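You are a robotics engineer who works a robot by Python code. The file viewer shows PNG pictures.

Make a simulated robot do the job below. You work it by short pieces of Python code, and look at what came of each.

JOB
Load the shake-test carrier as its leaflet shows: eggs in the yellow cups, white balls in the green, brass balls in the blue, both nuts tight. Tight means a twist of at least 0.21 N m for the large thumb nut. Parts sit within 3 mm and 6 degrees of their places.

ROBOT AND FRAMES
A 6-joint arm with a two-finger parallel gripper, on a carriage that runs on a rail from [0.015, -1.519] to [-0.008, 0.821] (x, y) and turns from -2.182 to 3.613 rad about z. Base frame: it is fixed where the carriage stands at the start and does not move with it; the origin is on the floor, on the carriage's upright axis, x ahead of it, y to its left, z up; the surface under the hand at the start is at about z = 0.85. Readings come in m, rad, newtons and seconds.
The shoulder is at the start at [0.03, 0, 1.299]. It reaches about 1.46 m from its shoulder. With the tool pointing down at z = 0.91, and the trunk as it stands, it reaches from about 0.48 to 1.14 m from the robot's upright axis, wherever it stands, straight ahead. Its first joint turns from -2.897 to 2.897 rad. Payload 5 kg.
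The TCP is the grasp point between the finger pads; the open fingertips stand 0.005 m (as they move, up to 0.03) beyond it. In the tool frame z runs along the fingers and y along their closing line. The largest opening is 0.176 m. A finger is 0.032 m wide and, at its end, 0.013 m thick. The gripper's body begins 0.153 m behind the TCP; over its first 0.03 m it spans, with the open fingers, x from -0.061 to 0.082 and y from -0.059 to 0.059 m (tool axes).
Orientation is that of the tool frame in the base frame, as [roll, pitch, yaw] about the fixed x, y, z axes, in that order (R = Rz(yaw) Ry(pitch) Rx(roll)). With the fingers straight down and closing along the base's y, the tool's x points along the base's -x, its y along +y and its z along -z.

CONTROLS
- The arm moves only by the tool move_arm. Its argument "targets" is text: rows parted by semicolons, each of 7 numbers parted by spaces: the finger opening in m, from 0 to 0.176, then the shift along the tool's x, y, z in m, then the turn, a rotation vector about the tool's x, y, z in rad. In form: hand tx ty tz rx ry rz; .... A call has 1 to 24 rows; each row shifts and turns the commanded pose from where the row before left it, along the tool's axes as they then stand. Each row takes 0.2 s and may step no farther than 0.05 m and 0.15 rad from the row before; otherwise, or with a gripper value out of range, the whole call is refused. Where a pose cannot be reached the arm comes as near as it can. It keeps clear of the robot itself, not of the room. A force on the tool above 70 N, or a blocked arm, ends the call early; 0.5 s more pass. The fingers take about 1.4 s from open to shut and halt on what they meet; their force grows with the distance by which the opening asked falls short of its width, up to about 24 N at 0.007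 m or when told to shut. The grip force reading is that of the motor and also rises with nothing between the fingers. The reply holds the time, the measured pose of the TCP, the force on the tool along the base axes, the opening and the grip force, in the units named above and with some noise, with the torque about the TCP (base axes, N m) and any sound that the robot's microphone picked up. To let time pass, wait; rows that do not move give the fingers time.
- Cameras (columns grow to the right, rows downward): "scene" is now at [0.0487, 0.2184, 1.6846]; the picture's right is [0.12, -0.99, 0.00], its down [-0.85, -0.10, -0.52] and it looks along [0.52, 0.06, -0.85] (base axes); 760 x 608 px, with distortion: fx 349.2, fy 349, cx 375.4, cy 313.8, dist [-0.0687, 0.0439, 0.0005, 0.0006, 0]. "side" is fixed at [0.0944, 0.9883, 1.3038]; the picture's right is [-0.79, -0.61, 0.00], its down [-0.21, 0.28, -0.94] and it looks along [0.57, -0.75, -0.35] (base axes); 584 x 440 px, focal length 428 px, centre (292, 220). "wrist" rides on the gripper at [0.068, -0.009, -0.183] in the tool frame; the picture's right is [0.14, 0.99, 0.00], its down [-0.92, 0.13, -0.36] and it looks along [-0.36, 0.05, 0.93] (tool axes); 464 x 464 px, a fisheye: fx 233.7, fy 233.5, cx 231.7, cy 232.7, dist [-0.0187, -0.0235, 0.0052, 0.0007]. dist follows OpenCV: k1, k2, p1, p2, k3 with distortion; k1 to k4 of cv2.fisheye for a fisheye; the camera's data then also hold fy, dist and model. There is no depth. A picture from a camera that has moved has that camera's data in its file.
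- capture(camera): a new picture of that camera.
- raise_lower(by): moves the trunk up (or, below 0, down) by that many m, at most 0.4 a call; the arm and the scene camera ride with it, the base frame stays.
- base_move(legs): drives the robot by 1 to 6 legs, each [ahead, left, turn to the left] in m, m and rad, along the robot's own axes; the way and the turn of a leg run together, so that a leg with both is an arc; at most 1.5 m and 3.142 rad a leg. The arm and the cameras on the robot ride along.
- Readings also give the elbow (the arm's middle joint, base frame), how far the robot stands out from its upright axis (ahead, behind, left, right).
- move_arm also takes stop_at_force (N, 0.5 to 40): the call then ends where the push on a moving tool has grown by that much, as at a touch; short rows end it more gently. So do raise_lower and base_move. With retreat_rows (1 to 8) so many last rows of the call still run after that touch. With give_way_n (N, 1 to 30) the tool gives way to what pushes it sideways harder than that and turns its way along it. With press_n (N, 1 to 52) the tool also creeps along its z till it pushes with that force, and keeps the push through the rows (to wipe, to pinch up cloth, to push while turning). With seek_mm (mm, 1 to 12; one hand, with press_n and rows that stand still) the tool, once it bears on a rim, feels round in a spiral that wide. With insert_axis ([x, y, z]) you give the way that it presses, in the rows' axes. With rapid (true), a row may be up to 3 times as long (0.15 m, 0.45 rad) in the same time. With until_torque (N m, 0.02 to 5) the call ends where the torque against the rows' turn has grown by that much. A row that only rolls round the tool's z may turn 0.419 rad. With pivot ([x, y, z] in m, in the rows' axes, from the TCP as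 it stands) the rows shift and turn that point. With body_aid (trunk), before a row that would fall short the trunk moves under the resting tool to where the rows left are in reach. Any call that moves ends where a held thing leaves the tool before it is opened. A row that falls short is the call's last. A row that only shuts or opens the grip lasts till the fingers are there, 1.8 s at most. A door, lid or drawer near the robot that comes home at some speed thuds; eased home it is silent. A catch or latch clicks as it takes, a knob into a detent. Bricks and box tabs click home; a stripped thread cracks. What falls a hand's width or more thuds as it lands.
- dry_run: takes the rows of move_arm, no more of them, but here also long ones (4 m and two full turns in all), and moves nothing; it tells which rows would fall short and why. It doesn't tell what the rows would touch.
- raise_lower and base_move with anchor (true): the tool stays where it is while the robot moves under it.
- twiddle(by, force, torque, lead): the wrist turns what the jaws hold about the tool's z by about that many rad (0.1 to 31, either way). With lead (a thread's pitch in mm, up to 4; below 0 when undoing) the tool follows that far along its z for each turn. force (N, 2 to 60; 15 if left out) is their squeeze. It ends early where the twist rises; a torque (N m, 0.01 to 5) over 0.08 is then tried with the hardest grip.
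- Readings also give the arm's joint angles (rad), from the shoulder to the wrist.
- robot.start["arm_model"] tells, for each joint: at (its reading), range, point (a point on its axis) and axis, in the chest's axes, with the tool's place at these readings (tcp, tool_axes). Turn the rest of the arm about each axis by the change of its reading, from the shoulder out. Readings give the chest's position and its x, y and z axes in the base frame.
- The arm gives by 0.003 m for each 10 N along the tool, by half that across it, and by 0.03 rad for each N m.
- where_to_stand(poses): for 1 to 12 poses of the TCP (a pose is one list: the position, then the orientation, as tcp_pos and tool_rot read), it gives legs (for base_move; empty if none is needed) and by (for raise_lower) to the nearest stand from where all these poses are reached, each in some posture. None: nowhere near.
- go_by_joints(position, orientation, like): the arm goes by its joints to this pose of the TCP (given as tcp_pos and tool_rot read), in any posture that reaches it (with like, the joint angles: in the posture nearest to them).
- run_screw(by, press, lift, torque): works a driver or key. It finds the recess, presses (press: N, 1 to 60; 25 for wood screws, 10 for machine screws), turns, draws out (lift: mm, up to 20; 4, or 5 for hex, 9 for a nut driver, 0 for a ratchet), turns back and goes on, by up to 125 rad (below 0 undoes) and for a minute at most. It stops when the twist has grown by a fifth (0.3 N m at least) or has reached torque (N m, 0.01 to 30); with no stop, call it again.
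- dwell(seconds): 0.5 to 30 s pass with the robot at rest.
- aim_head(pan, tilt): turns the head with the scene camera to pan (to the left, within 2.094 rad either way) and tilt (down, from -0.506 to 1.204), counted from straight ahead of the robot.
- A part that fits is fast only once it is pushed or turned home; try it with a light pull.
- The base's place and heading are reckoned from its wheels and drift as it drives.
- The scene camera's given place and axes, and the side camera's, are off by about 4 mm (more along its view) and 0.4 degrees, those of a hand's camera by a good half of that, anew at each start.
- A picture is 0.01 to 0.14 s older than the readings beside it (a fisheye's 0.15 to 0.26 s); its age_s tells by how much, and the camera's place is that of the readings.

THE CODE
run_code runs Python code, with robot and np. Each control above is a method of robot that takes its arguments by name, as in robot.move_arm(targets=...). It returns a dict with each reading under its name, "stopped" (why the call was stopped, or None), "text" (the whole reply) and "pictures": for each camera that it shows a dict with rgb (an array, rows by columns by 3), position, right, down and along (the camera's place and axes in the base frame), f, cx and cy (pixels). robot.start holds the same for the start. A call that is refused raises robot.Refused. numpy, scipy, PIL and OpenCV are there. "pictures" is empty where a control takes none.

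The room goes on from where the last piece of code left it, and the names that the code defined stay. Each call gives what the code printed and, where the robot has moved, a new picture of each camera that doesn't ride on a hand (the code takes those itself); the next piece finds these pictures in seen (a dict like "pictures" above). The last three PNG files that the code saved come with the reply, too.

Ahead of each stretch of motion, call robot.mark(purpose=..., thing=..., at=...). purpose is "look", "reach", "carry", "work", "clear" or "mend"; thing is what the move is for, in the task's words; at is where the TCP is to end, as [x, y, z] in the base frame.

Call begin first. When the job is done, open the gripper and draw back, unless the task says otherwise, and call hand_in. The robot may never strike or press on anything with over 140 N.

Request:
begin()

```text
The code runs in /workdir/runs/start0.
time_s: 0.0
tcp_pos: [0.6198, -0.2845, 1.1901]
tool_rot: [-3.14, 0.001, -3.141]
force: [-1.0, -0.7, -0.2]
moment: [0.04, 0.03, -0.01]
gripper_width: 0.1759
gripper_force: 0.0
joint angles: [0.45, 0.456, 0.0, 2.012, 0.0, 0.674, -0.449]
elbow: [0.323, -0.1434, 1.8638]
trunk travel left (down, up): [-0.266, 0.084]
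robot x, y, heading: [0.0007, 0.0012, -0.002]
stands out: [0.691, 0.247, 1.053, 1.75]
chest position: [-0.0006, 0.0005, 1.2996]
chest axes: [[1.0, 0.0, 0.0], [0.0, 1.0, 0.0], [0.0, 0.0, 1.0]]
head pan, tilt: [0.12, 1.018]
at 0 s; pictures: scene, side
```

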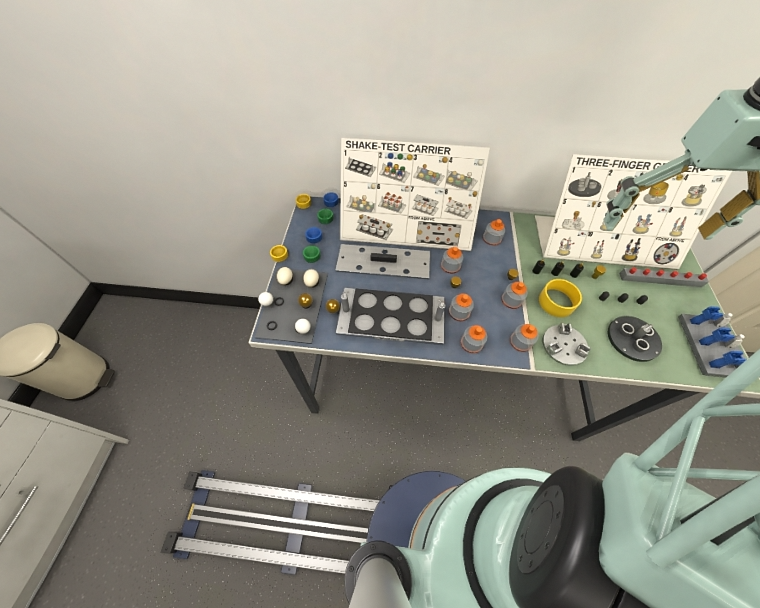

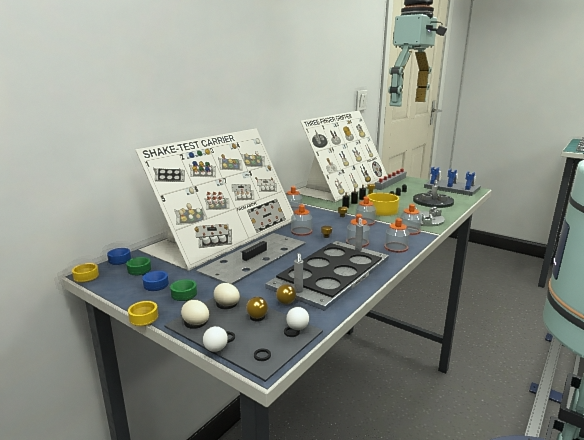

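```python
from PIL import Image
import cv2
print(robot.start.keys())
print(robot.start['arm_model'])
print(robot.start['text'])
P=robot.start['pictures']
for k,v in P.items():
    print(k,{a:b for a,b in v.items() if a!='rgb'})
def crop(img,x0,y0,x1,y1,s,name):
    im=Image.fromarray(img[y0:y1,x0:x1]).resize((int((x1-x0)*s),int((y1-y0)*s)),Image.LANCZOS); im.save(name)
crop(P['scene']['rgb'],330,130,500,260,7,'a.png')
crop(P['scene']['rgb'],240,180,560,380,4,'b.png')
crop(P['side']['rgb'],50,110,450,400,3,'c.png')
```

```text
dict_keys(['stopped', 'text', 'time_s', 'tcp_pos', 'tool_rot', 'force', 'moment', 'gripper_width', 'gripper_force', 'joint angles', 'elbow', 'trunk travel left (down, up)', 'robot x, y, heading', 'stands out', 'chest position', 'chest axes', 'head pan, tilt', 'pictures', 'arm_model'])
{'at': [0.44942, 0.45571, 0.0, 2.01271, -0.00017, 0.67317, -0.44942], 'range': [[-2.86234, 2.86234], [-1.46608, 2.05949], [0.0, 0.0], [0.03491, 2.56563], [-2.86234, 2.86234], [-2.00713, 2.00713], [-3.00197, 3.00197]], 'point': [[0.03, 0.0, -0.178], [0.03, 0.0, 0.0], [0.1072, -0.0373, 0.175], [0.3239, -0.1418, 0.5635], [0.4401, -0.1978, 0.4739], [0.6197, -0.2845, 0.2238], [0.6197, -0.2845, 0.1538]], 'axis': [[0.0, 0.0, -1.0], [0.4345, 0.9007, 0.0], [0.0, 0.0, 0.0], [0.4345, 0.9007, 0.0], [0.5616, -0.2709, -0.7818], [0.4344, 0.9007, -0.0001], [0.0, -0.0001, -1.0]], 'slides': [False, False, False, False, False, False, False], 'tcp': [0.6197, -0.2845, -0.1092], 'tool_axes': [[-1.0, 0.0, 0.0], [0.0, 1.0, -0.0001], [0.0, -0.0001, -1.0]]}
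time_s: 0.0
tcp_pos: [0.6198, -0.2845, 1.1901]
tool_rot: [-3.14, 0.001, -3.141]
force: [-1.0, -0.7, -0.2]
moment: [0.04, 0.03, -0.01]
gripper_width: 0.1759
gripper_force: 0.0
joint angles: [0.45, 0.456, 0.0, 2.012, 0.0, 0.674, -0.449]
elbow: [0.323, -0.1434, 1.8638]
trunk travel left (down, up): [-0.266, 0.084]
robot x, y, heading: [0.0007, 0.0012, -0.002]
stands out: [0.691, 0.247, 1.053, 1.75]
chest position: [-0.0006, 0.0005, 1.2996]
chest axes: [[1.0, 0.0, 0.0], [0.0, 1.0, 0.0], [0.0, 0.0, 1.0]]
head pan, tilt: [0.12, 1.018]
scene {'position': array([0.0487, 0.2184, 1.6846]), 'right': array([ 0.1203, -0.9927,  0.    ]), 'down': array([-0.8451, -0.1024, -0.5248]), 'along': array([ 0.5209,  0.0631, -0.8513]), 'f': 349.2, 'cx': 375.4, 'cy': 313.8, 'fy': 349.0, 'dist': array([-0.0687,  0.0439,  0.0005,  0.0006,  0.    ]), 'model': 'radial', 'age_s': 0.103}
wrist {'position': array([ 0.5512, -0.2929,  1.3741]), 'right': array([-1.379e-01,  9.904e-01,  6.000e-04]), 'down': array([0.9237, 0.1284, 0.3611]), 'along': array([ 0.3576,  0.0503, -0.9325]), 'f': 233.7, 'cx': 231.7, 'cy': 232.7, 'fy': 233.5, 'dist': array([-0.0187, -0.0235,  0.0052,  0.0007]), 'model': 'fisheye', 'age_s': 0.23}
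side {'position': array([0.0944, 0.9883, 1.3038]), 'right': array([-0.7944, -0.6074,  0.    ]), 'down': array([-0.2107,  0.2755, -0.9379]), 'along': array([ 0.5697, -0.7451, -0.3468]), 'f': 428.4, 'cx': 292.0, 'cy': 220.0, 'age_s': 0.097}
at 0 s; pictures: a.png, b.png, c.png
```

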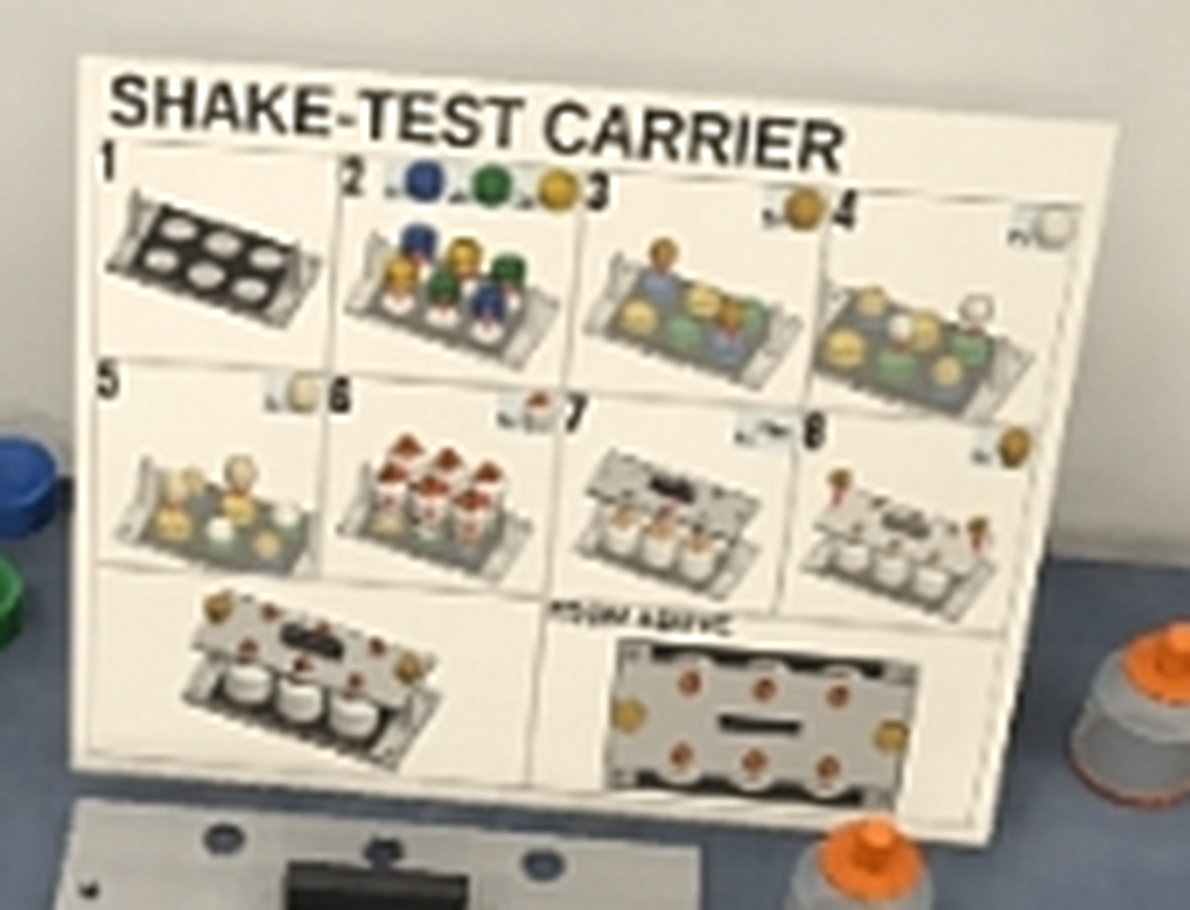

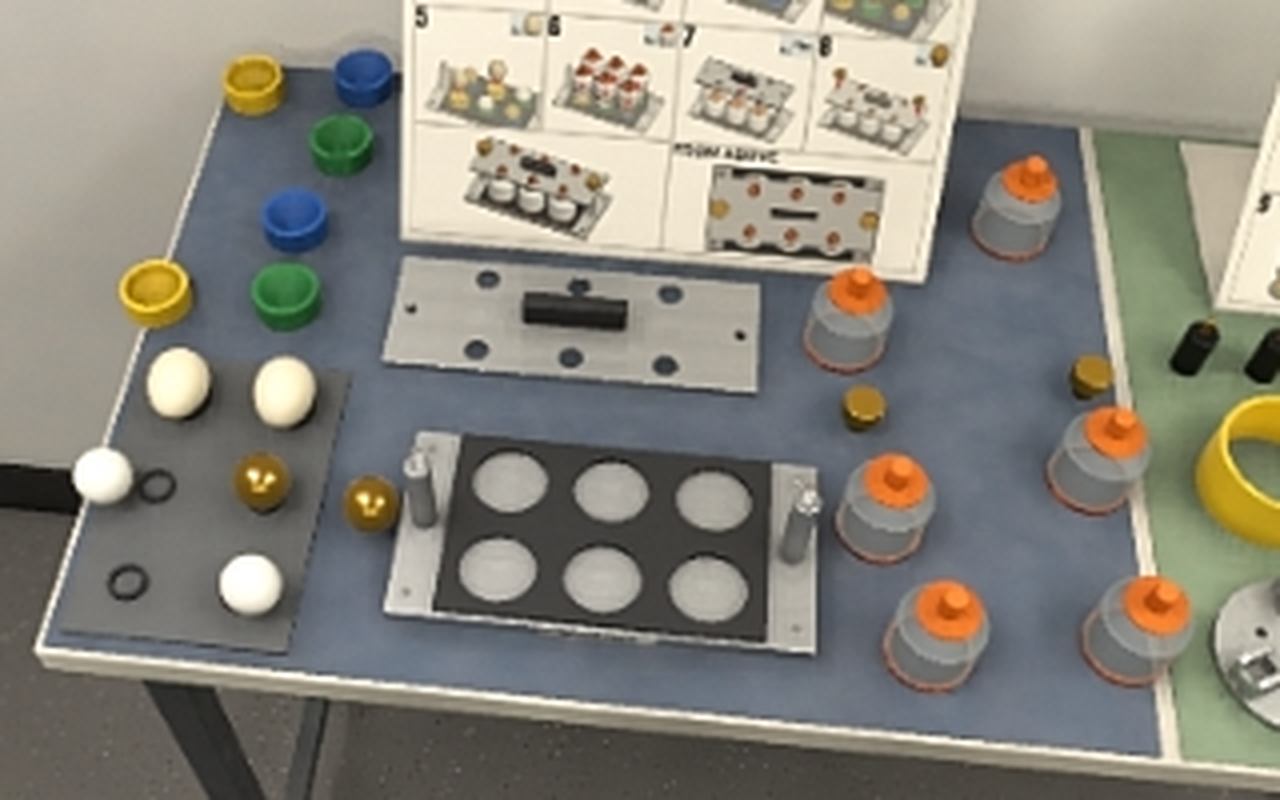

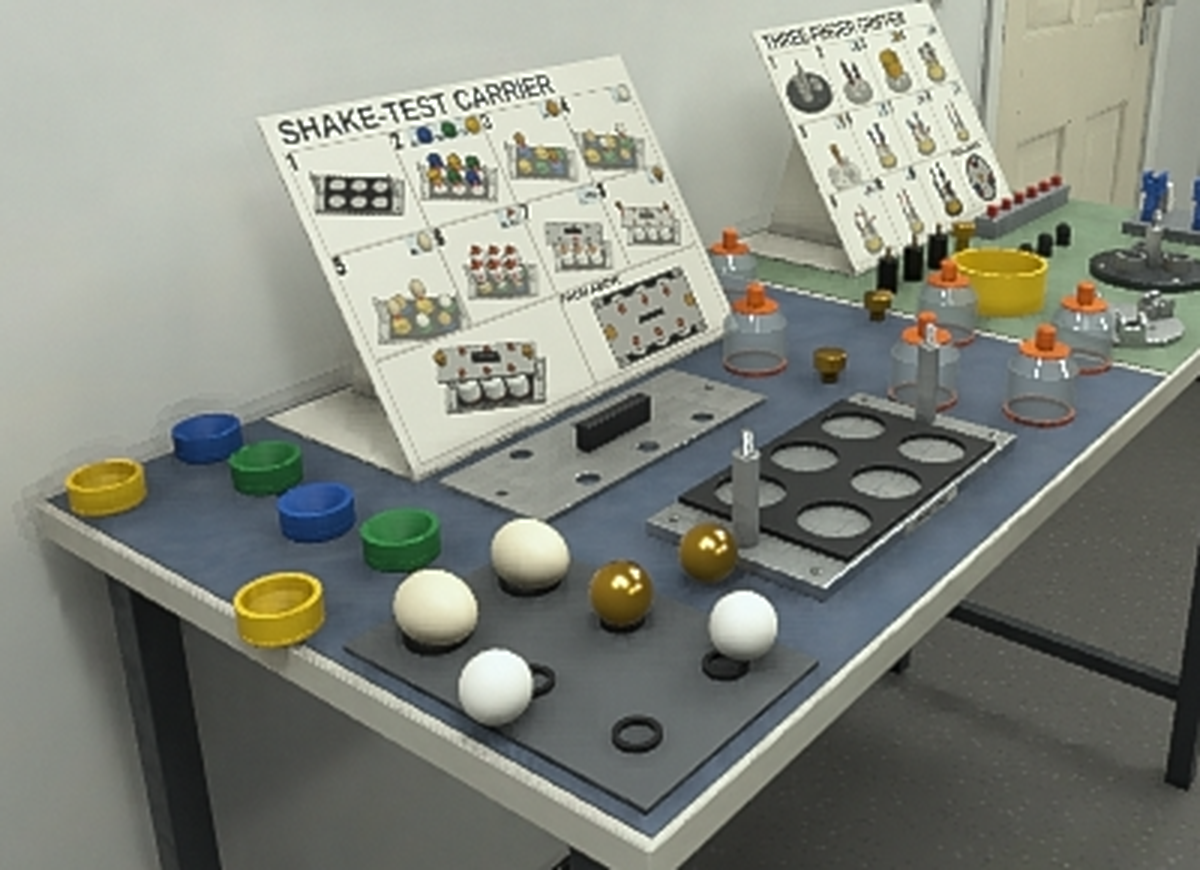

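```python
def cap(cam,n=1):
    ims=[];
    for i in range(n):
        r=robot.capture(camera=cam)
        p=r['pictures'][cam]; ims.append(p['rgb'].astype(np.float32))
    p=dict(p); p['rgb']=np.clip(np.mean(ims,0)+0.5,0,255).astype(np.uint8); p['t']=r.get('time_s')
    return p
r=robot.capture(camera='scene'); print(r.keys(), r['text'])
S0=cap('scene',8); D0=cap('side',8); W0=cap('wrist',4)
print(S0['t'],D0['t'],W0['t'])
crop(S0['rgb'],240,180,560,380,4,'a.png')
crop(D0['rgb'],50,110,450,400,3,'b.png')
crop(W0['rgb'],0,0,464,464,2,'c.png')
```

```text
dict_keys(['stopped', 'text', 'taken', 'pictures']) taken
None None None
at 0 s; pictures: a.png, b.png, c.png
```

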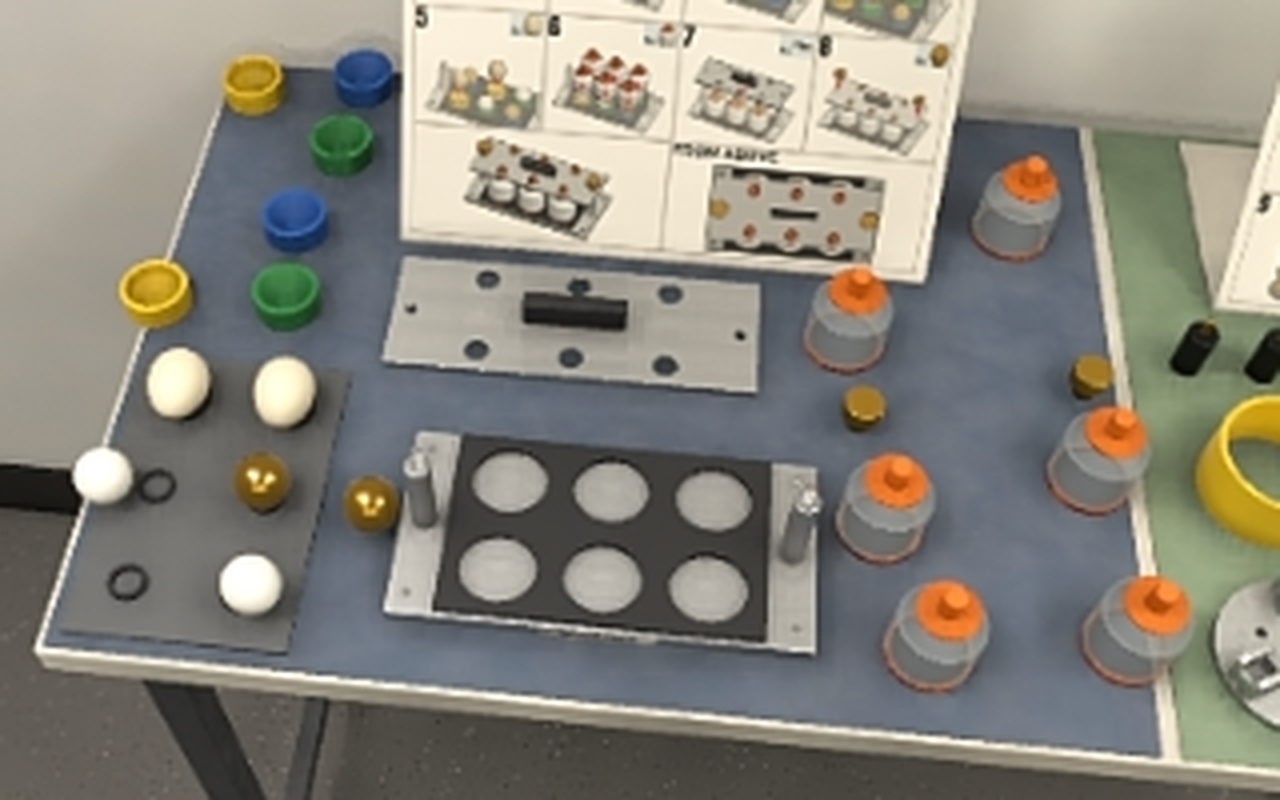

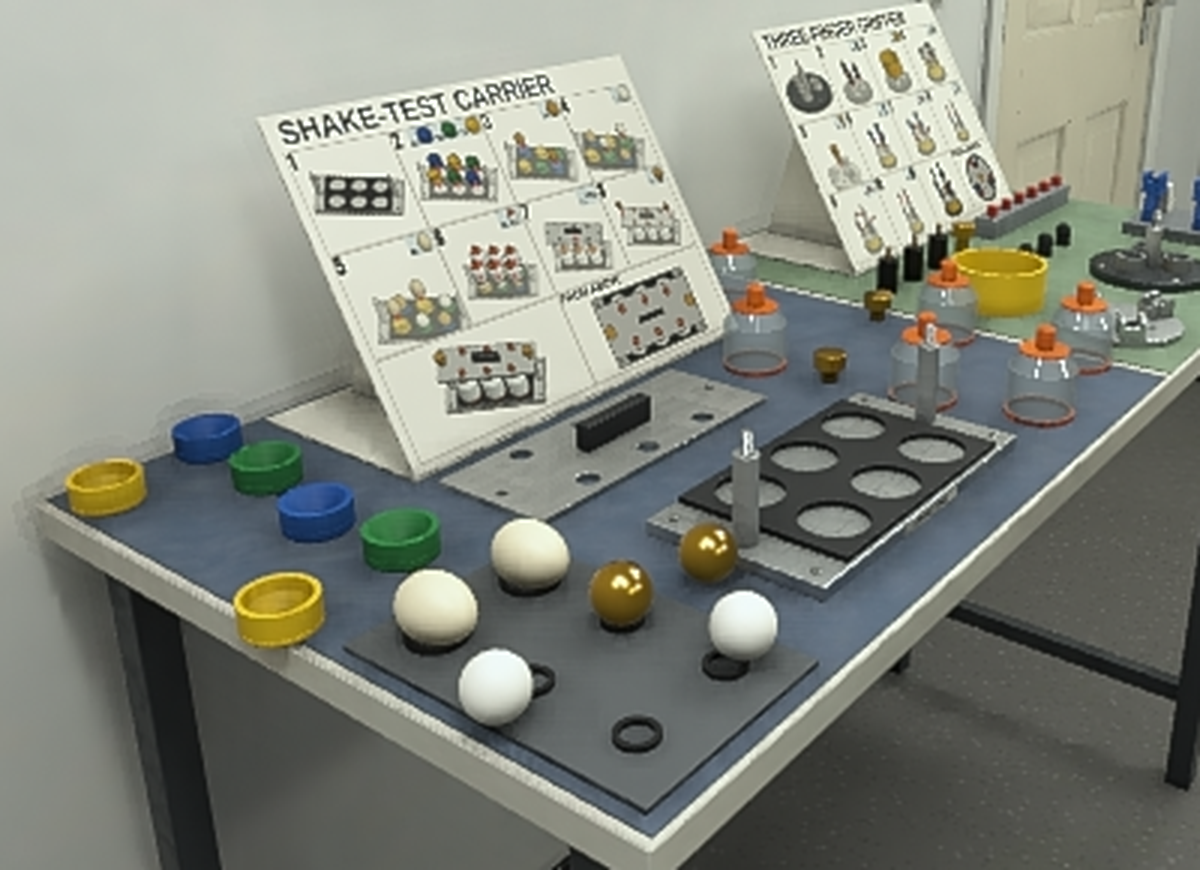

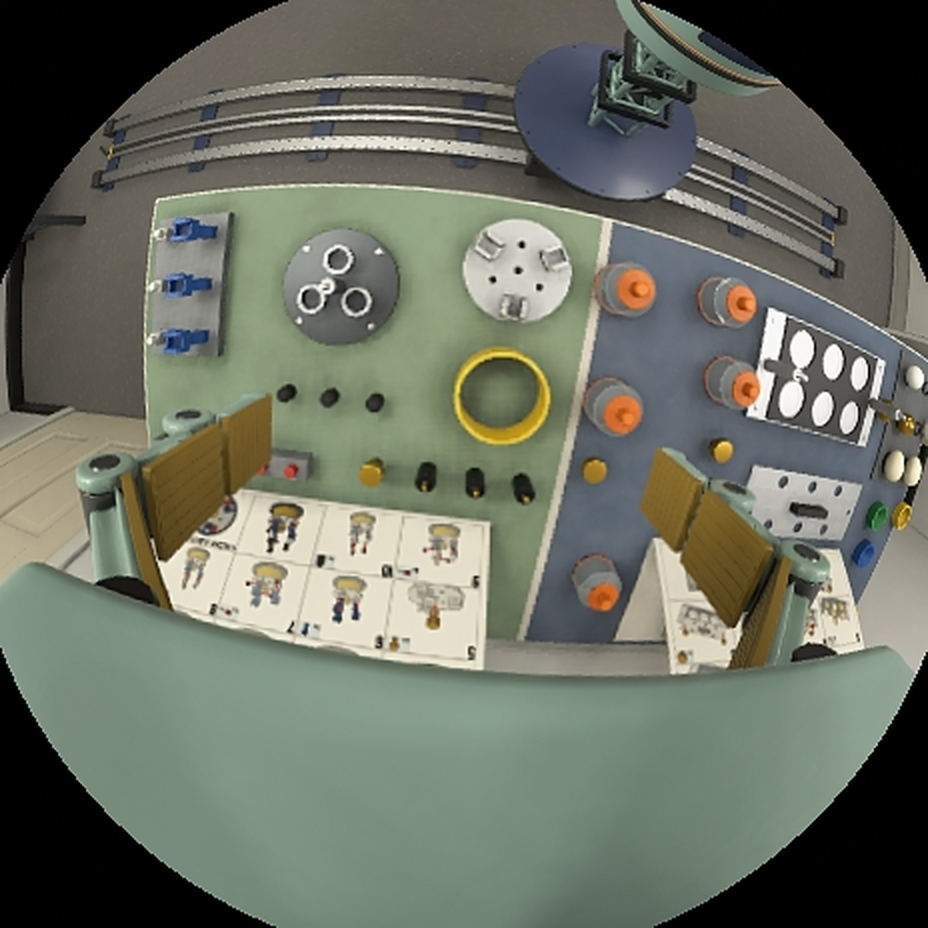

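```python
from scipy.spatial.transform import Rotation as Rot
from scipy.optimize import least_squares
np.set_printoptions(precision=4,suppress=True,linewidth=160)
def camR(p):
    R=np.array([p['right'],p['down'],p['along']],float)
    U,_,Vt=np.linalg.svd(R); return U@Vt
def proj(p,X):
    X=np.atleast_2d(np.array(X,float)); Y=(X-p['position'])@camR(p).T
    fx=p['f']; fy=p.get('fy',fx); m=p.get('model')
    if m=='fisheye':
        r=np.hypot(Y[:,0],Y[:,1])+1e-12; th=np.arctan2(r,Y[:,2]); k=p['dist']
        td=th*(1+k[0]*th**2+k[1]*th**4+k[2]*th**6+k[3]*th**8)
        x=td*Y[:,0]/r; y=td*Y[:,1]/r
    else:
        x=Y[:,0]/Y[:,2]; y=Y[:,1]/Y[:,2]
        if m=='radial':
            k1,k2,p1,p2,k3=p['dist']; r2=x*x+y*y; g=1+k1*r2+k2*r2**2+k3*r2**3
            x,y=x*g+2*p1*x*y+p2*(r2+2*x*x), y*g+p1*(r2+2*y*y)+2*p2*x*y
    return np.stack([fx*x+p['cx'],fy*y+p['cy']],1)
def ray(p,uv):
    uv=np.atleast_2d(np.array(uv,float)); fx=p['f']; fy=p.get('fy',fx); m=p.get('model')
    x=(uv[:,0]-p['cx'])/fx; y=(uv[:,1]-p['cy'])/fy
    if m=='fisheye':
        td=np.hypot(x,y)+1e-12; th=td.copy(); k=p['dist']
        for i in range(20): th=td/(1+k[0]*th**2+k[1]*th**4+k[2]*th**6+k[3]*th**8)
        d=np.stack([np.sin(th)*x/td,np.sin(th)*y/td,np.cos(th)],1)
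    else:
        if m=='radial':
            k1,k2,p1,p2,k3=p['dist']; x0,y0=x.copy(),y.copy()
            for i in range(20):
                r2=x*x+y*y; g=1+k1*r2+k2*r2**2+k3*r2**3
                x,y=(x0-(2*p1*x*y+p2*(r2+2*x*x)))/g,(y0-(p1*(r2+2*y*y)+2*p2*x*y))/g
        d=np.stack([x,y,np.ones_like(x)],1)
    d=d@camR(p); return d/np.linalg.norm(d,axis=1,keepdims=True)
def onz(p,uv,z):
    d=ray(p,uv); t=(z-p['position'][2])/d[:,2]; X=p['position']+d*t[:,None]
    return X[0] if len(X)==1 else X
def tri(obs):
    A=np.zeros((3,3)); b=np.zeros(3)
    for p,uv in obs:
        d=ray(p,uv)[0]; M=np.eye(3)-np.outer(d,d); A+=M; b+=M@p['position']
    X=np.linalg.solve(A,b)
    return X,[np.round(proj(p,X)[0]-uv,1) for p,uv in obs]
def ortho(p,x0,x1,y0,y1,z,res=0.0005,name=None,grid=0.02):
    # picture: up = +x, left=+y
    xs=np.arange(x1,x0,-res); ys=np.arange(y1,y0,-res)
    XX,YY=np.meshgrid(xs,ys,indexing='ij')
    uv=proj(p,np.stack([XX.ravel(),YY.ravel(),np.full(XX.size,z)],1)).reshape(XX.shape+(2,)).astype(np.float32)
    im=cv2.remap(p['rgb'],uv[...,0],uv[...,1],cv2.INTER_CUBIC)
    if grid:
        for x in np.arange(np.ceil(x0/grid)*grid,x1,grid):
            r=int(round((x1-x)/res)); cv2.line(im,(0,r),(8,r),(255,0,255),1); cv2.putText(im,'%.2f'%x,(10,r+4),0,0.35,(255,0,255),1)
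        for y in np.arange(np.ceil(y0/grid)*grid,y1,grid):
            c=int(round((y1-y)/res)); cv2.line(im,(c,0),(c,8),(255,0,255),1); cv2.putText(im,'%.2f'%y,(c-14,20),0,0.35,(255,0,255),1)
    if name: Image.fromarray(im).save(name)
    return im
def cu(x,y,x0,y0,s): return np.array([x0+(x+0.5)/s-0.5,y0+(y+0.5)/s-0.5])
sc=lambda x,y:cu(x,y,240,180,4); sd=lambda x,y:cu(x,y,50,110,3)
feat={'whiteA':((103,476),(496,686)),'whiteB':((251,584),(743,625)),'brassA':((262,481),(622,593)),'brassB':((371,504),(709,552)),
'eggA':((178,383),(435,608)),'eggB':((284,391),(530,554)),'ring1':((127,581),(637,733)),
'stud1':((416,452),(747,433)),'stud2':((811,492),(930,327)),'tablecorner':((37,650),(653,850)),
'platehole1':((411,308),(502,493)),'platehole2':((740,335),(709,386)),'nut1':((864,404),(830,353)),'nut2':((1092,371),(878,295)),
'dome1':((860,277),(756,286)),'dome2':((956,597),(1046,328)),'dome3':((1166,590),(1086,285)),'dome4':((1123,418),(949,263)),'dome5':((1037,163),(730,231)),
'pocket1':((509,481),(752,490)),'pocket4':((498,568),(834,520)),'pocket6':((709,589),(931,448)),'pocket3':((714,500),(854,426)),
'cupY1':((155,286),(280,592)),'cupY2':((253,77),(106,474)),'cupG1':((286,288),(401,526)),'cupG2':((341,137),(266,456)),'cupB1':((294,211),(316,498)),'cupB2':((364,70),(208,428)),
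'leafTL':(None,(258,117)),'leafBL':((402,240),(415,477))}
for k,(a,b) in feat.items():
    if a is None: continue
    print(k,*tri([(S0,sc(*a)),(D0,sd(*b))]))
print('leafTL',tri([(S0,cu(78,55,330,130,7)),(D0,sd(258,117))]))
print('leafTR',tri([(S0,cu(1118,122,330,130,7)),(D0,sd(619,54))]))
ortho(S0,0.35,0.95,-0.2,0.62,0.85,0.0007,'a.png',0.05)
crop(D0['rgb'],130,125,300,275,7,'b.png')
```

```text
whiteA [0.5569 0.5924 0.8753] [array([-0. , -0.1]), array([0.1, 0.1])]
whiteB [0.4814 0.4667 0.8792] [array([0., 0.]), array([-0., -0.])]
brassA [0.5656 0.4792 0.8754] [array([0., 0.]), array([-0., -0.])]
brassB [0.5588 0.4007 0.8707] [array([0., 0.]), array([-0., -0.])]
eggA [0.6439 0.5609 0.8753] [array([-0. , -0.1]), array([0.2, 0.1])]
eggB [0.6446 0.4809 0.876 ] [array([0. , 0.1]), array([-0.1, -0.1])]
ring1 [0.4845 0.5588 0.8578] [array([0. , 0.1]), array([-0.1, -0.1])]
stud1 [0.5559 0.3628 0.9441] [array([-0., -0.]), array([0., 0.])]
stud2 [0.558  0.1081 0.9435] [array([-0.1, -0.6]), array([0.5, 0.4])]
tablecorner [0.4303 0.61   0.8457] [array([0. , 0.3]), array([-0.5, -0.4])]
platehole1 [0.7509 0.407  0.8562] [array([-0., -0.]), array([0., 0.])]
platehole2 [0.754  0.1519 0.8571] [array([-0. , -0.1]), array([0.1, 0.1])]
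nut1 [0.684  0.0612 0.8771] [array([-0. , -0.3]), array([0.2, 0.2])]
nut2 [ 0.7355 -0.1079  0.8773] [array([-0. , -0.1]), array([0.1, 0.1])]
dome1 [0.7585 0.0741 0.9296] [array([-0.1, -0.4]), array([0.3, 0.3])]
dome2 [0.4991 0.0141 0.929 ] [array([-0. , -0.3]), array([0.2, 0.2])]
dome3 [ 0.5196 -0.1187  0.9287] [array([-0. , -0.1]), array([0.1, 0. ])]
dome4 [ 0.6547 -0.1052  0.9275] [array([-0. , -0.3]), array([0.2, 0.2])]
dome5 [ 0.8943 -0.0633  0.9287] [array([-0. , -0.1]), array([0., 0.])]
pocket1 [0.5912 0.3083 0.8683] [array([-0., -0.]), array([0., 0.])]
pocket4 [0.5211 0.3065 0.8661] [array([-0., -0.]), array([0., 0.])]
pocket6 [0.5225 0.1634 0.8668] [array([-0. , -0.3]), array([0.3, 0.2])]
pocket3 [0.5939 0.164  0.8666] [array([-0. , -0.1]), array([0.1, 0. ])]
cupY1 [0.7372 0.6052 0.8727] [array([-0.1, -0.3]), array([0.4, 0.4])]
cupY2 [0.9826 0.5859 0.8721] [array([-0.1, -0.2]), array([0.3, 0.2])]
cupG1 [0.7469 0.5032 0.8716] [array([-0. , -0.1]), array([0.1, 0.1])]
cupG2 [0.9173 0.4944 0.8713] [array([-0. , -0.1]), array([0.1, 0.1])]
cupB1 [0.8271 0.5144 0.8725] [array([-0., -0.]), array([0., 0.])]
cupB2 [1.0024 0.4912 0.8706] [array([0. , 0.1]), array([-0.1, -0.1])]
leafBL [0.8243 0.4276 0.8543] [array([-0.1, -0.4]), array([0.4, 0.4])]
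leafTL (array([0.9711, 0.43  , 1.1164]), [array([-0.1, -0.2]), array([0.2, 0.2])])
leafTR (array([0.978 , 0.0115, 1.116 ]), [array([-0. , -0.2]), array([0.1, 0.1])])
at 0 s; pictures: a.png, b.png
```

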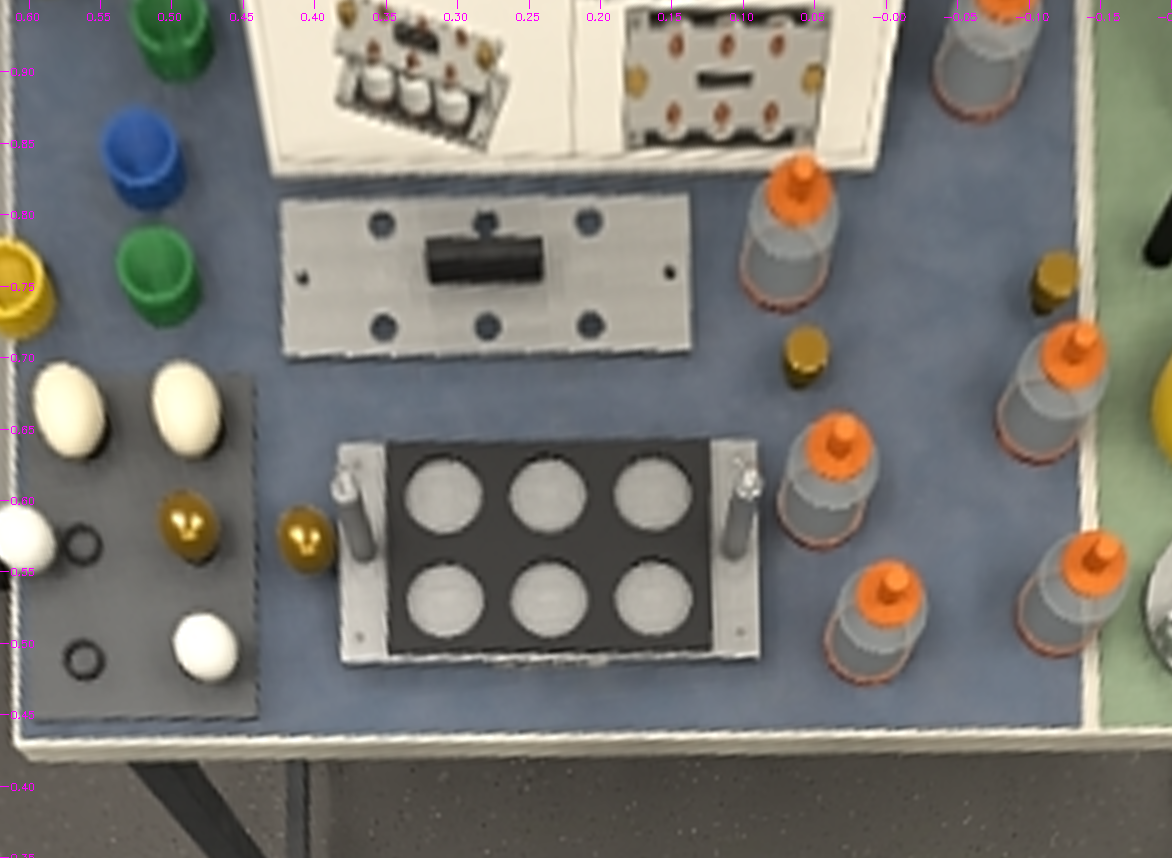

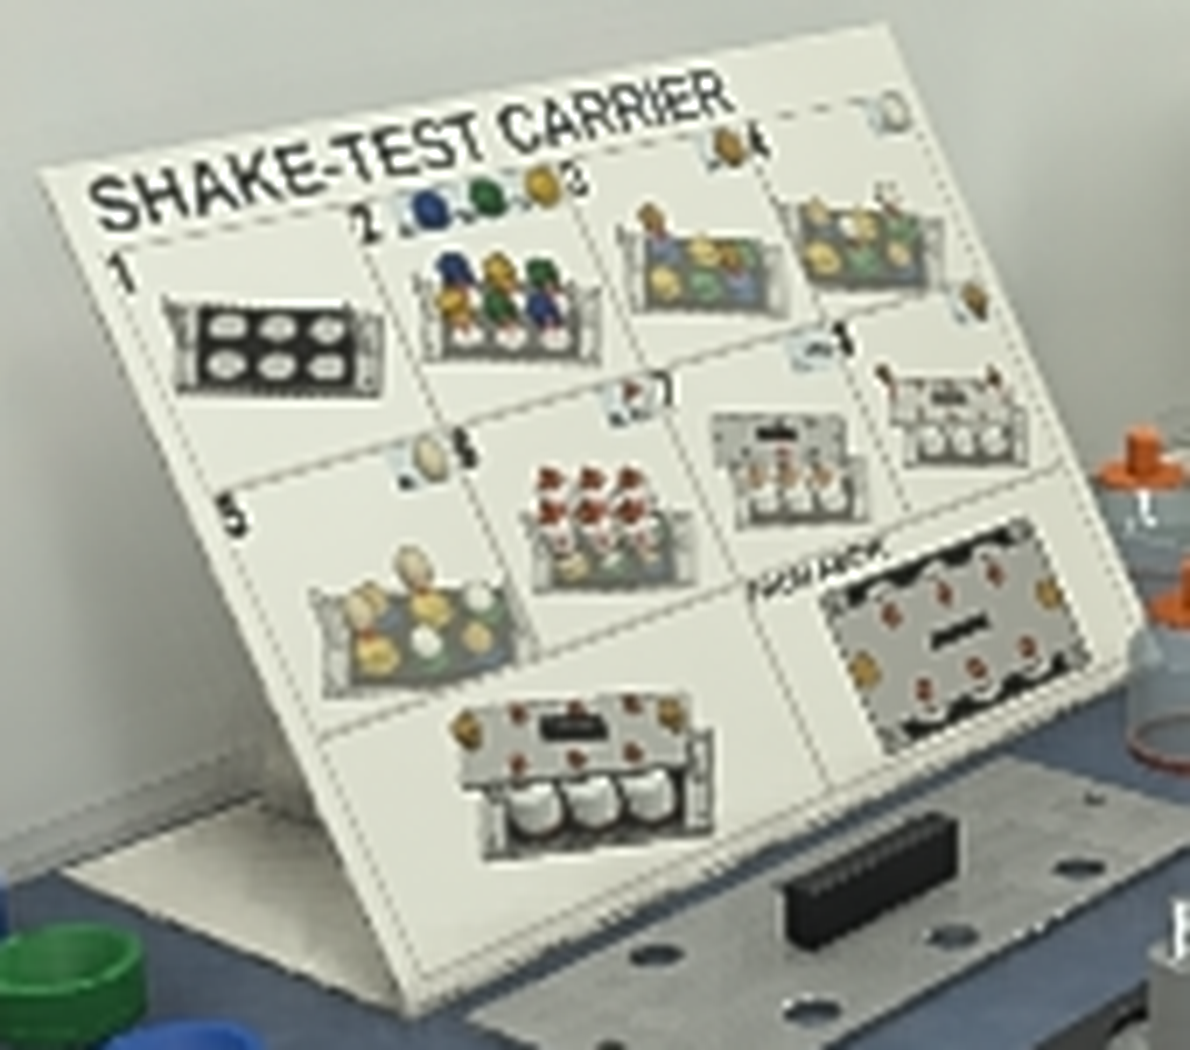

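```python
crop(D0['rgb'],370,0,470,120,8,'a.png')
crop(S0['rgb'],590,60,760,260,5,'b.png')
crop(S0['rgb'],60,170,360,420,4,'c.png')
print(onz(S0,[(110,294),(180,301),(245,308)],0.0))
print('table back',onz(S0,[sc(300,68),sc(1000,122),sc(228,95),sc(1080,128)],0.852))
def pose(pos,R): return list(map(float,pos))+list(map(float,Rot.from_matrix(R).as_euler('xyz')))
R0=np.diag([-1.,1,-1])
def RR(yaw=0,lean=0):
    # yaw about base z; lean about tool y (positive: the body goes toward tool +x, the camera side)
    return Rot.from_euler('z',yaw,degrees=True).as_matrix()@R0@Rot.from_euler('y',-lean,degrees=True).as_matrix()
print(RR(0,15))
for ps in ([pose([0.983,0.586,0.88],RR(0,0))],[pose([0.983,0.586,0.88],RR(0,15)),pose([1.0,0.491,0.88],RR(-45,15)),pose([0.499,0.014,0.95],RR()),pose([0.499,0.014,1.05],RR()),pose([0.522,0.163,1.05],RR()),pose([0.894,-0.063,0.95],RR())]):
    print(robot.where_to_stand(poses=ps)['text'])
```

```text
[[1.027  1.9525 0.    ]
 [1.0293 1.501  0.    ]
 [1.0282 1.0966 0.    ]]
table back [[ 1.021   0.5552  0.852 ]
 [ 1.0271 -0.0633  0.852 ]
 [ 0.979   0.6109  0.852 ]
 [ 1.029  -0.1327  0.852 ]]
[[-0.9659  0.      0.2588]
 [ 0.      1.      0.    ]
 [-0.2588  0.     -0.9659]]
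legs: [[-0.0039, 0.3849, 0.0]]
by: 0.0
legs: [[-0.0023, 0.2296, 0.0]]
by: 0.0
at 0 s; pictures: scene, side, a.png, b.png, c.png
```

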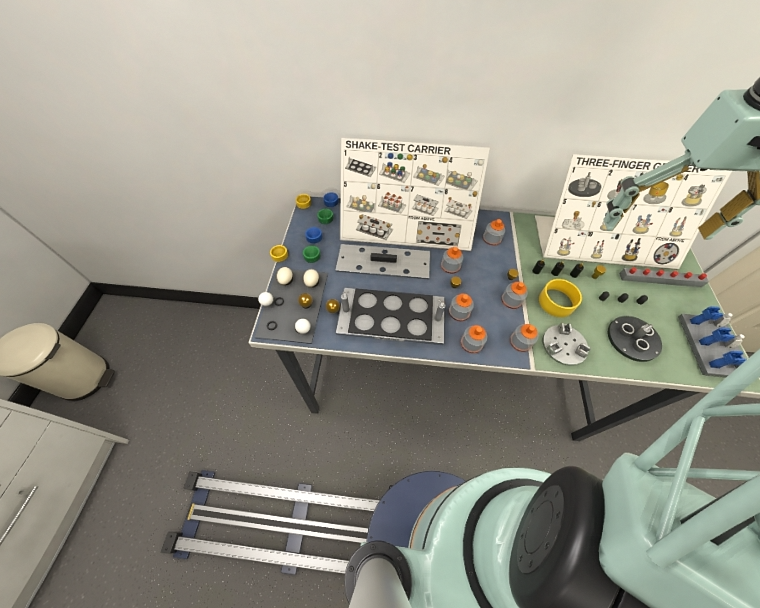

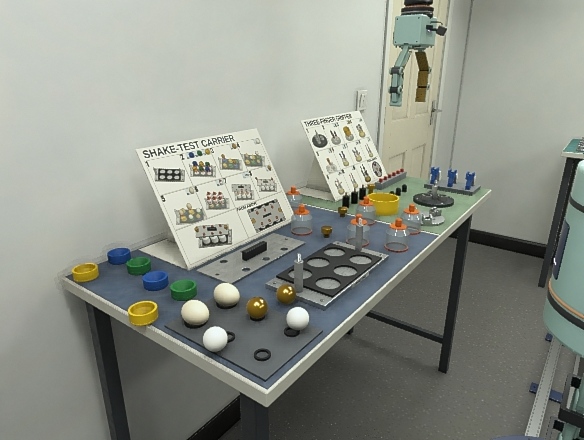

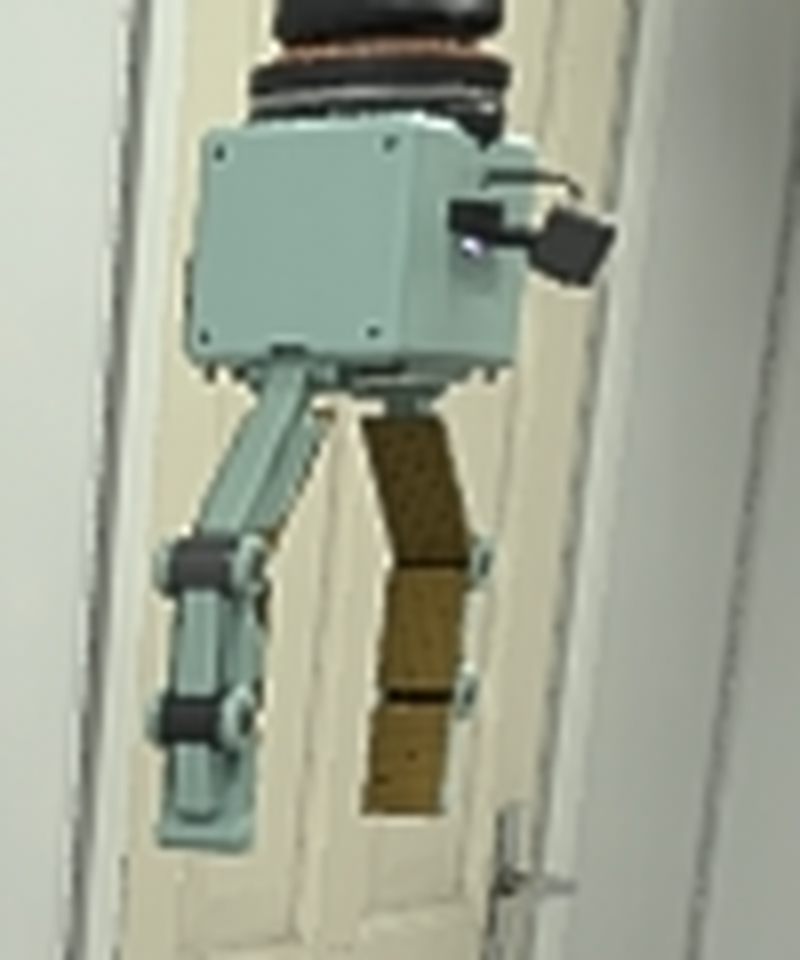

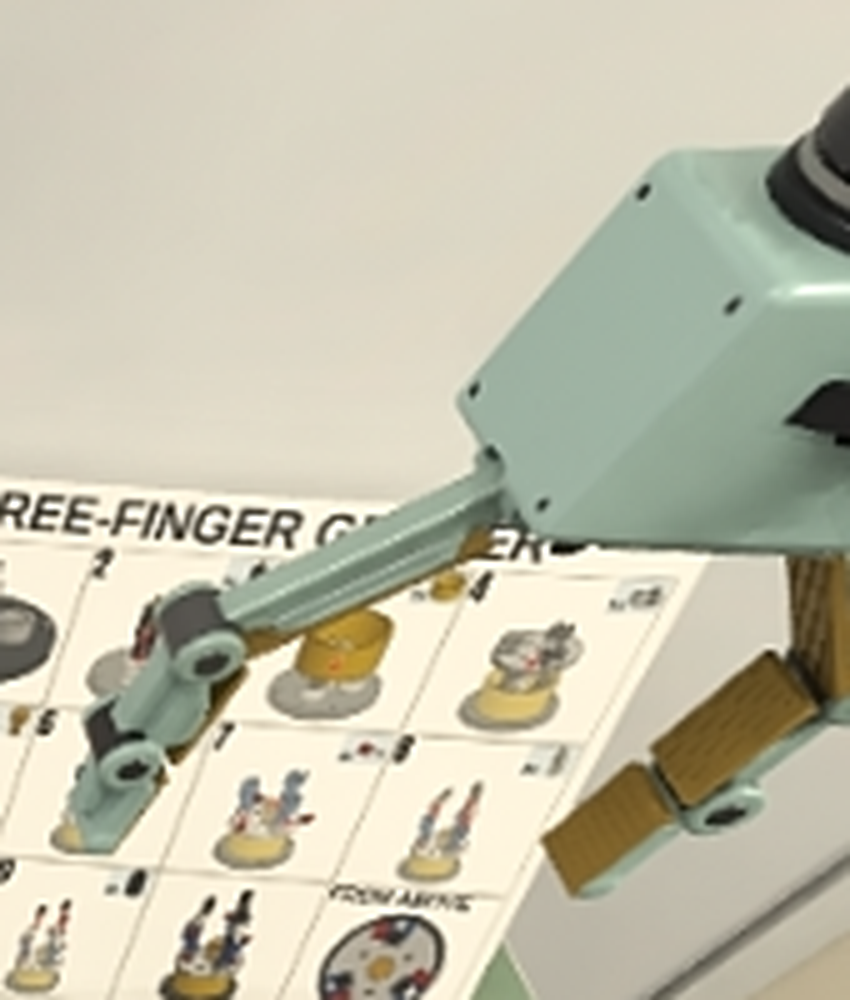

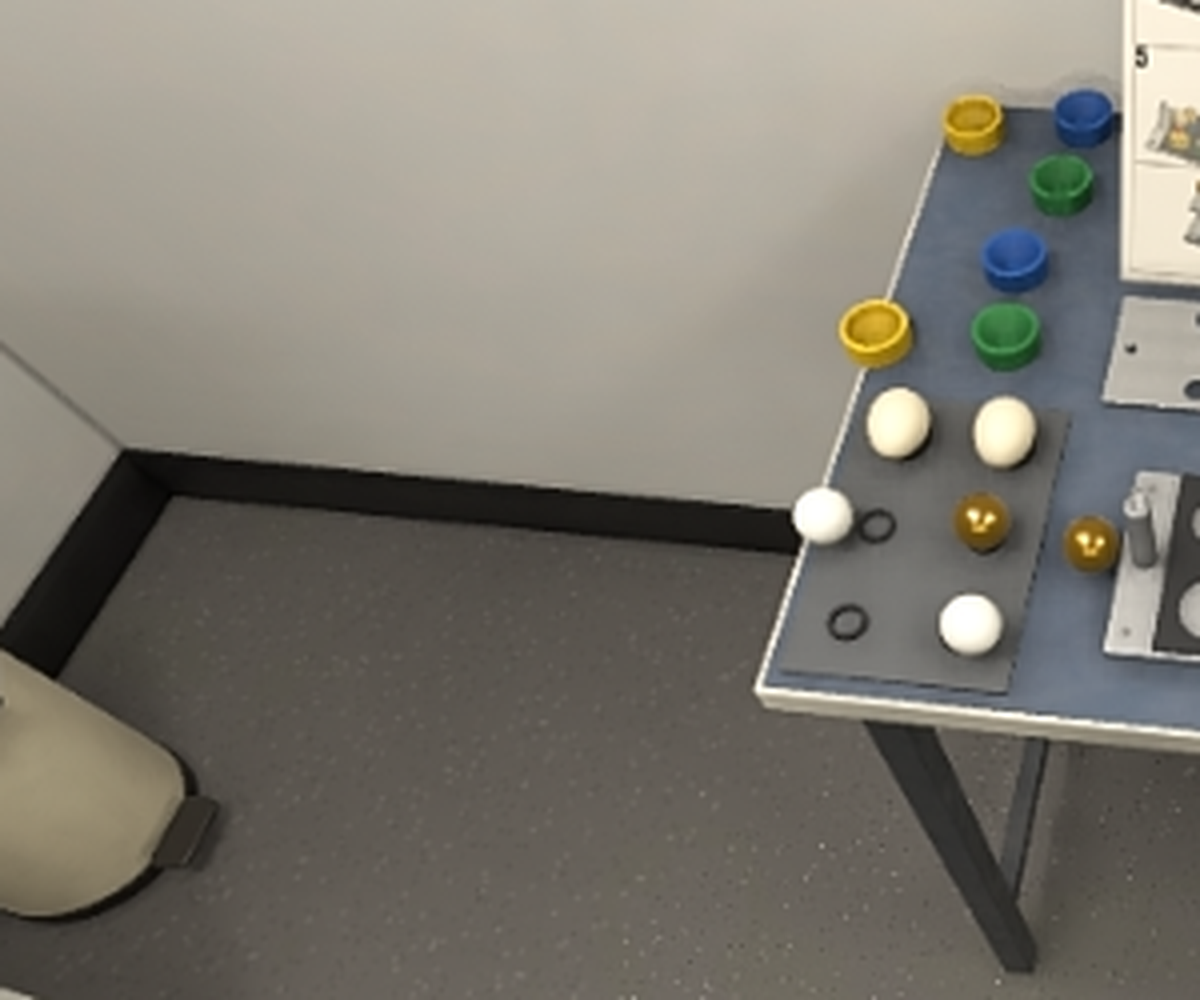

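```python
from scipy.spatial.transform import Slerp
import pickle,time
ST={'p':np.array([0.6197,-0.2845,1.1904]),'R':R0.copy(),'g':0.176,'last':robot.start}
def Rm(r): return Rot.from_euler('xyz',r['tool_rot']).as_matrix()
def rows_from(poses,p=None,R=None):
    p=ST['p'].copy() if p is None else p; R=ST['R'].copy() if R is None else R; out=[]
    for q,Q,g in poses:
        d=R.T@(q-p); w=Rot.from_matrix(R.T@Q).as_rotvec()
        out.append('%.4f %.5f %.5f %.5f %.5f %.5f %.5f'%(g,*d,*w)); p,R=q,Q
    return '; '.join(out)
def plan(wps,v=0.045,w=0.13,blend=0.05,ramp=2.0,endramp=None):
    """wps: list of (pos,R or None,g or None); g is asked from the start of the leg that leads to this waypoint"""
    Ps=[ST['p']];Rs=[ST['R']];Gs=[ST['g']]
    for q in wps:
        Ps.append(np.array(q[0],float)); Rs.append(Rs[-1] if len(q)<2 or q[1] is None else q[1]); Gs.append(Gs[-1] if len(q)<3 or q[2] is None else q[2])
    n=len(Ps)-1; L=[max(np.linalg.norm(Ps[i+1]-Ps[i]),1e-6) for i in range(n)]
    sl=Slerp(np.arange(n+1),Rot.from_matrix(np.array(Rs)))
    U=np.linspace(0,n,n*200+1); X=np.stack([np.interp(U,np.arange(n+1),[p[k] for p in Ps]) for k in range(3)],1)
    for i in range(1,n):
        r=min(blend,L[i-1]*(0.9 if i==1 else 0.5),L[i]*(0.9 if i==n-1 else 0.5)); a=r/L[i-1]; b=r/L[i]
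        A=Ps[i]+(Ps[i-1]-Ps[i])*a; B=Ps[i]+(Ps[i+1]-Ps[i])*b
        m=(U>=i-a)&(U<=i+b); t=np.where(U[m]<i,0.5*(U[m]-i+a)/a,0.5+0.5*(U[m]-i)/b)[:,None]
        X[m]=(1-t)**2*A+2*t*(1-t)*Ps[i]+t*t*B
    Q=sl(U); da=(Q[:-1].inv()*Q[1:]).magnitude(); dl=np.linalg.norm(np.diff(X,axis=0),axis=1)
    s=np.r_[0,np.cumsum(np.maximum(np.maximum(dl/v,da/w),1e-9))]
    er=ramp+1 if endramp is None else endramp
    for N in range(1,200):
        k=np.arange(N); sp=np.minimum(1,np.minimum((k+1)/(ramp+0.5),(N-k)/(er+0.5)))
        if sp.sum()>=s[-1]: break
    ss=np.cumsum(sp)/sp.sum()*s[-1]; u=np.clip(np.interp(ss,s,U),0,n)
    return [(np.array([np.interp(x,U,X[:,k]) for k in range(3)]),sl(x).as_matrix(),Gs[min(n,int(np.ceil(x-1e-9)))]) for x in u]
def brief(r):
    e=np.array(r['tcp_pos'])-ST['p']; a=Rot.from_matrix(Rm(r)@ST['R'].T).as_rotvec()
    print('t',r['time_s'],'tcp',r['tcp_pos'],'err mm',np.round(e*1e3,1),'mrad',np.round(a*1e3,0),'F',r['force'],'M',r['moment'],'w',r['gripper_width'],'gf',r['gripper_force'],'stop',r['stopped'])
    known=('time_s','tcp_pos','tool_rot','force:','moment','gripper_','joint a','elbow','trunk t','robot x','stands','chest','head')
    for l in r['text'].split('\n'):
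        if not l.startswith(known): print('   >',l)
def sync(r): ST['p']=np.array(r['tcp_pos'],float); ST['R']=Rm(r)
def run(poses,**kw):
    for i in range(0,len(poses),24):
        ch=poses[i:i+24]
        r=robot.move_arm(targets=rows_from(ch),**kw); ST['last']=r
        ST['p'],ST['R'],ST['g']=ch[-1][0].copy(),ch[-1][1].copy(),ch[-1][2]
        brief(r)
        if r['stopped']: sync(r); break
    return r
def go(wps,**kw):
    pk={k:kw.pop(k) for k in ('v','w','blend','ramp','endramp') if k in kw}
    return run(plan(wps,**pk),**kw)
def grip(g,n=1,**kw): return run([(ST['p'],ST['R'],g)]*n,**kw)
def dry(wps):
    Ps=[];R=ST['R']
    for q in wps:
        R=R if len(q)<2 or q[1] is None else q[1]; Ps.append((np.array(q[0],float),R,0.07))
    print(robot.dry_run(targets=rows_from(Ps))['text'])
W={}
def wcap(name,n=2):
    p=cap('wrist',n); r=ST['last']; p['tcp']=np.array(r['tcp_pos']); p['R']=Rm(r); p['w']=r['gripper_width']; W[name]=p; return p
W0['tcp']=np.array(robot.start['tcp_pos']); W0['R']=Rm(robot.start); W0['w']=0.1759; W['start']=W0
dry([([0.69,0.22,1.04],RR(-20)),([0.747,0.503,0.89],RR(-45)),([0.522,0.236,0.90],RR(-45)),([0.522,0.164,0.90],RR(-45)),([0.522,0.308,0.90],RR(45)),([0.737,0.605,0.89],RR(45))])
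dry([([0.9,0.55,1.0],RR(-45,15)),([1.002,0.491,0.885],RR(-45,20)),([0.983,0.586,0.885],RR(0,15)),([0.593,0.308,0.90],RR(-45,20)),([0.593,0.236,0.90],RR(-45,20)),([0.593,0.164,0.90],RR(45,15))])
print(len(plan([([0.69,0.22,1.04],RR(-20),0.075)])))
```

```text
every row is in reach
would fall short: row 6 (row 6: joint 6 at its end (1 is at the shoulder); short by 0.074 m and 1.571 rad; another posture of the arm reaches the last pose; with body_aid the robot looks for a place from which the rows are in reach)
14
at 0 s; pictures: scene, side
```

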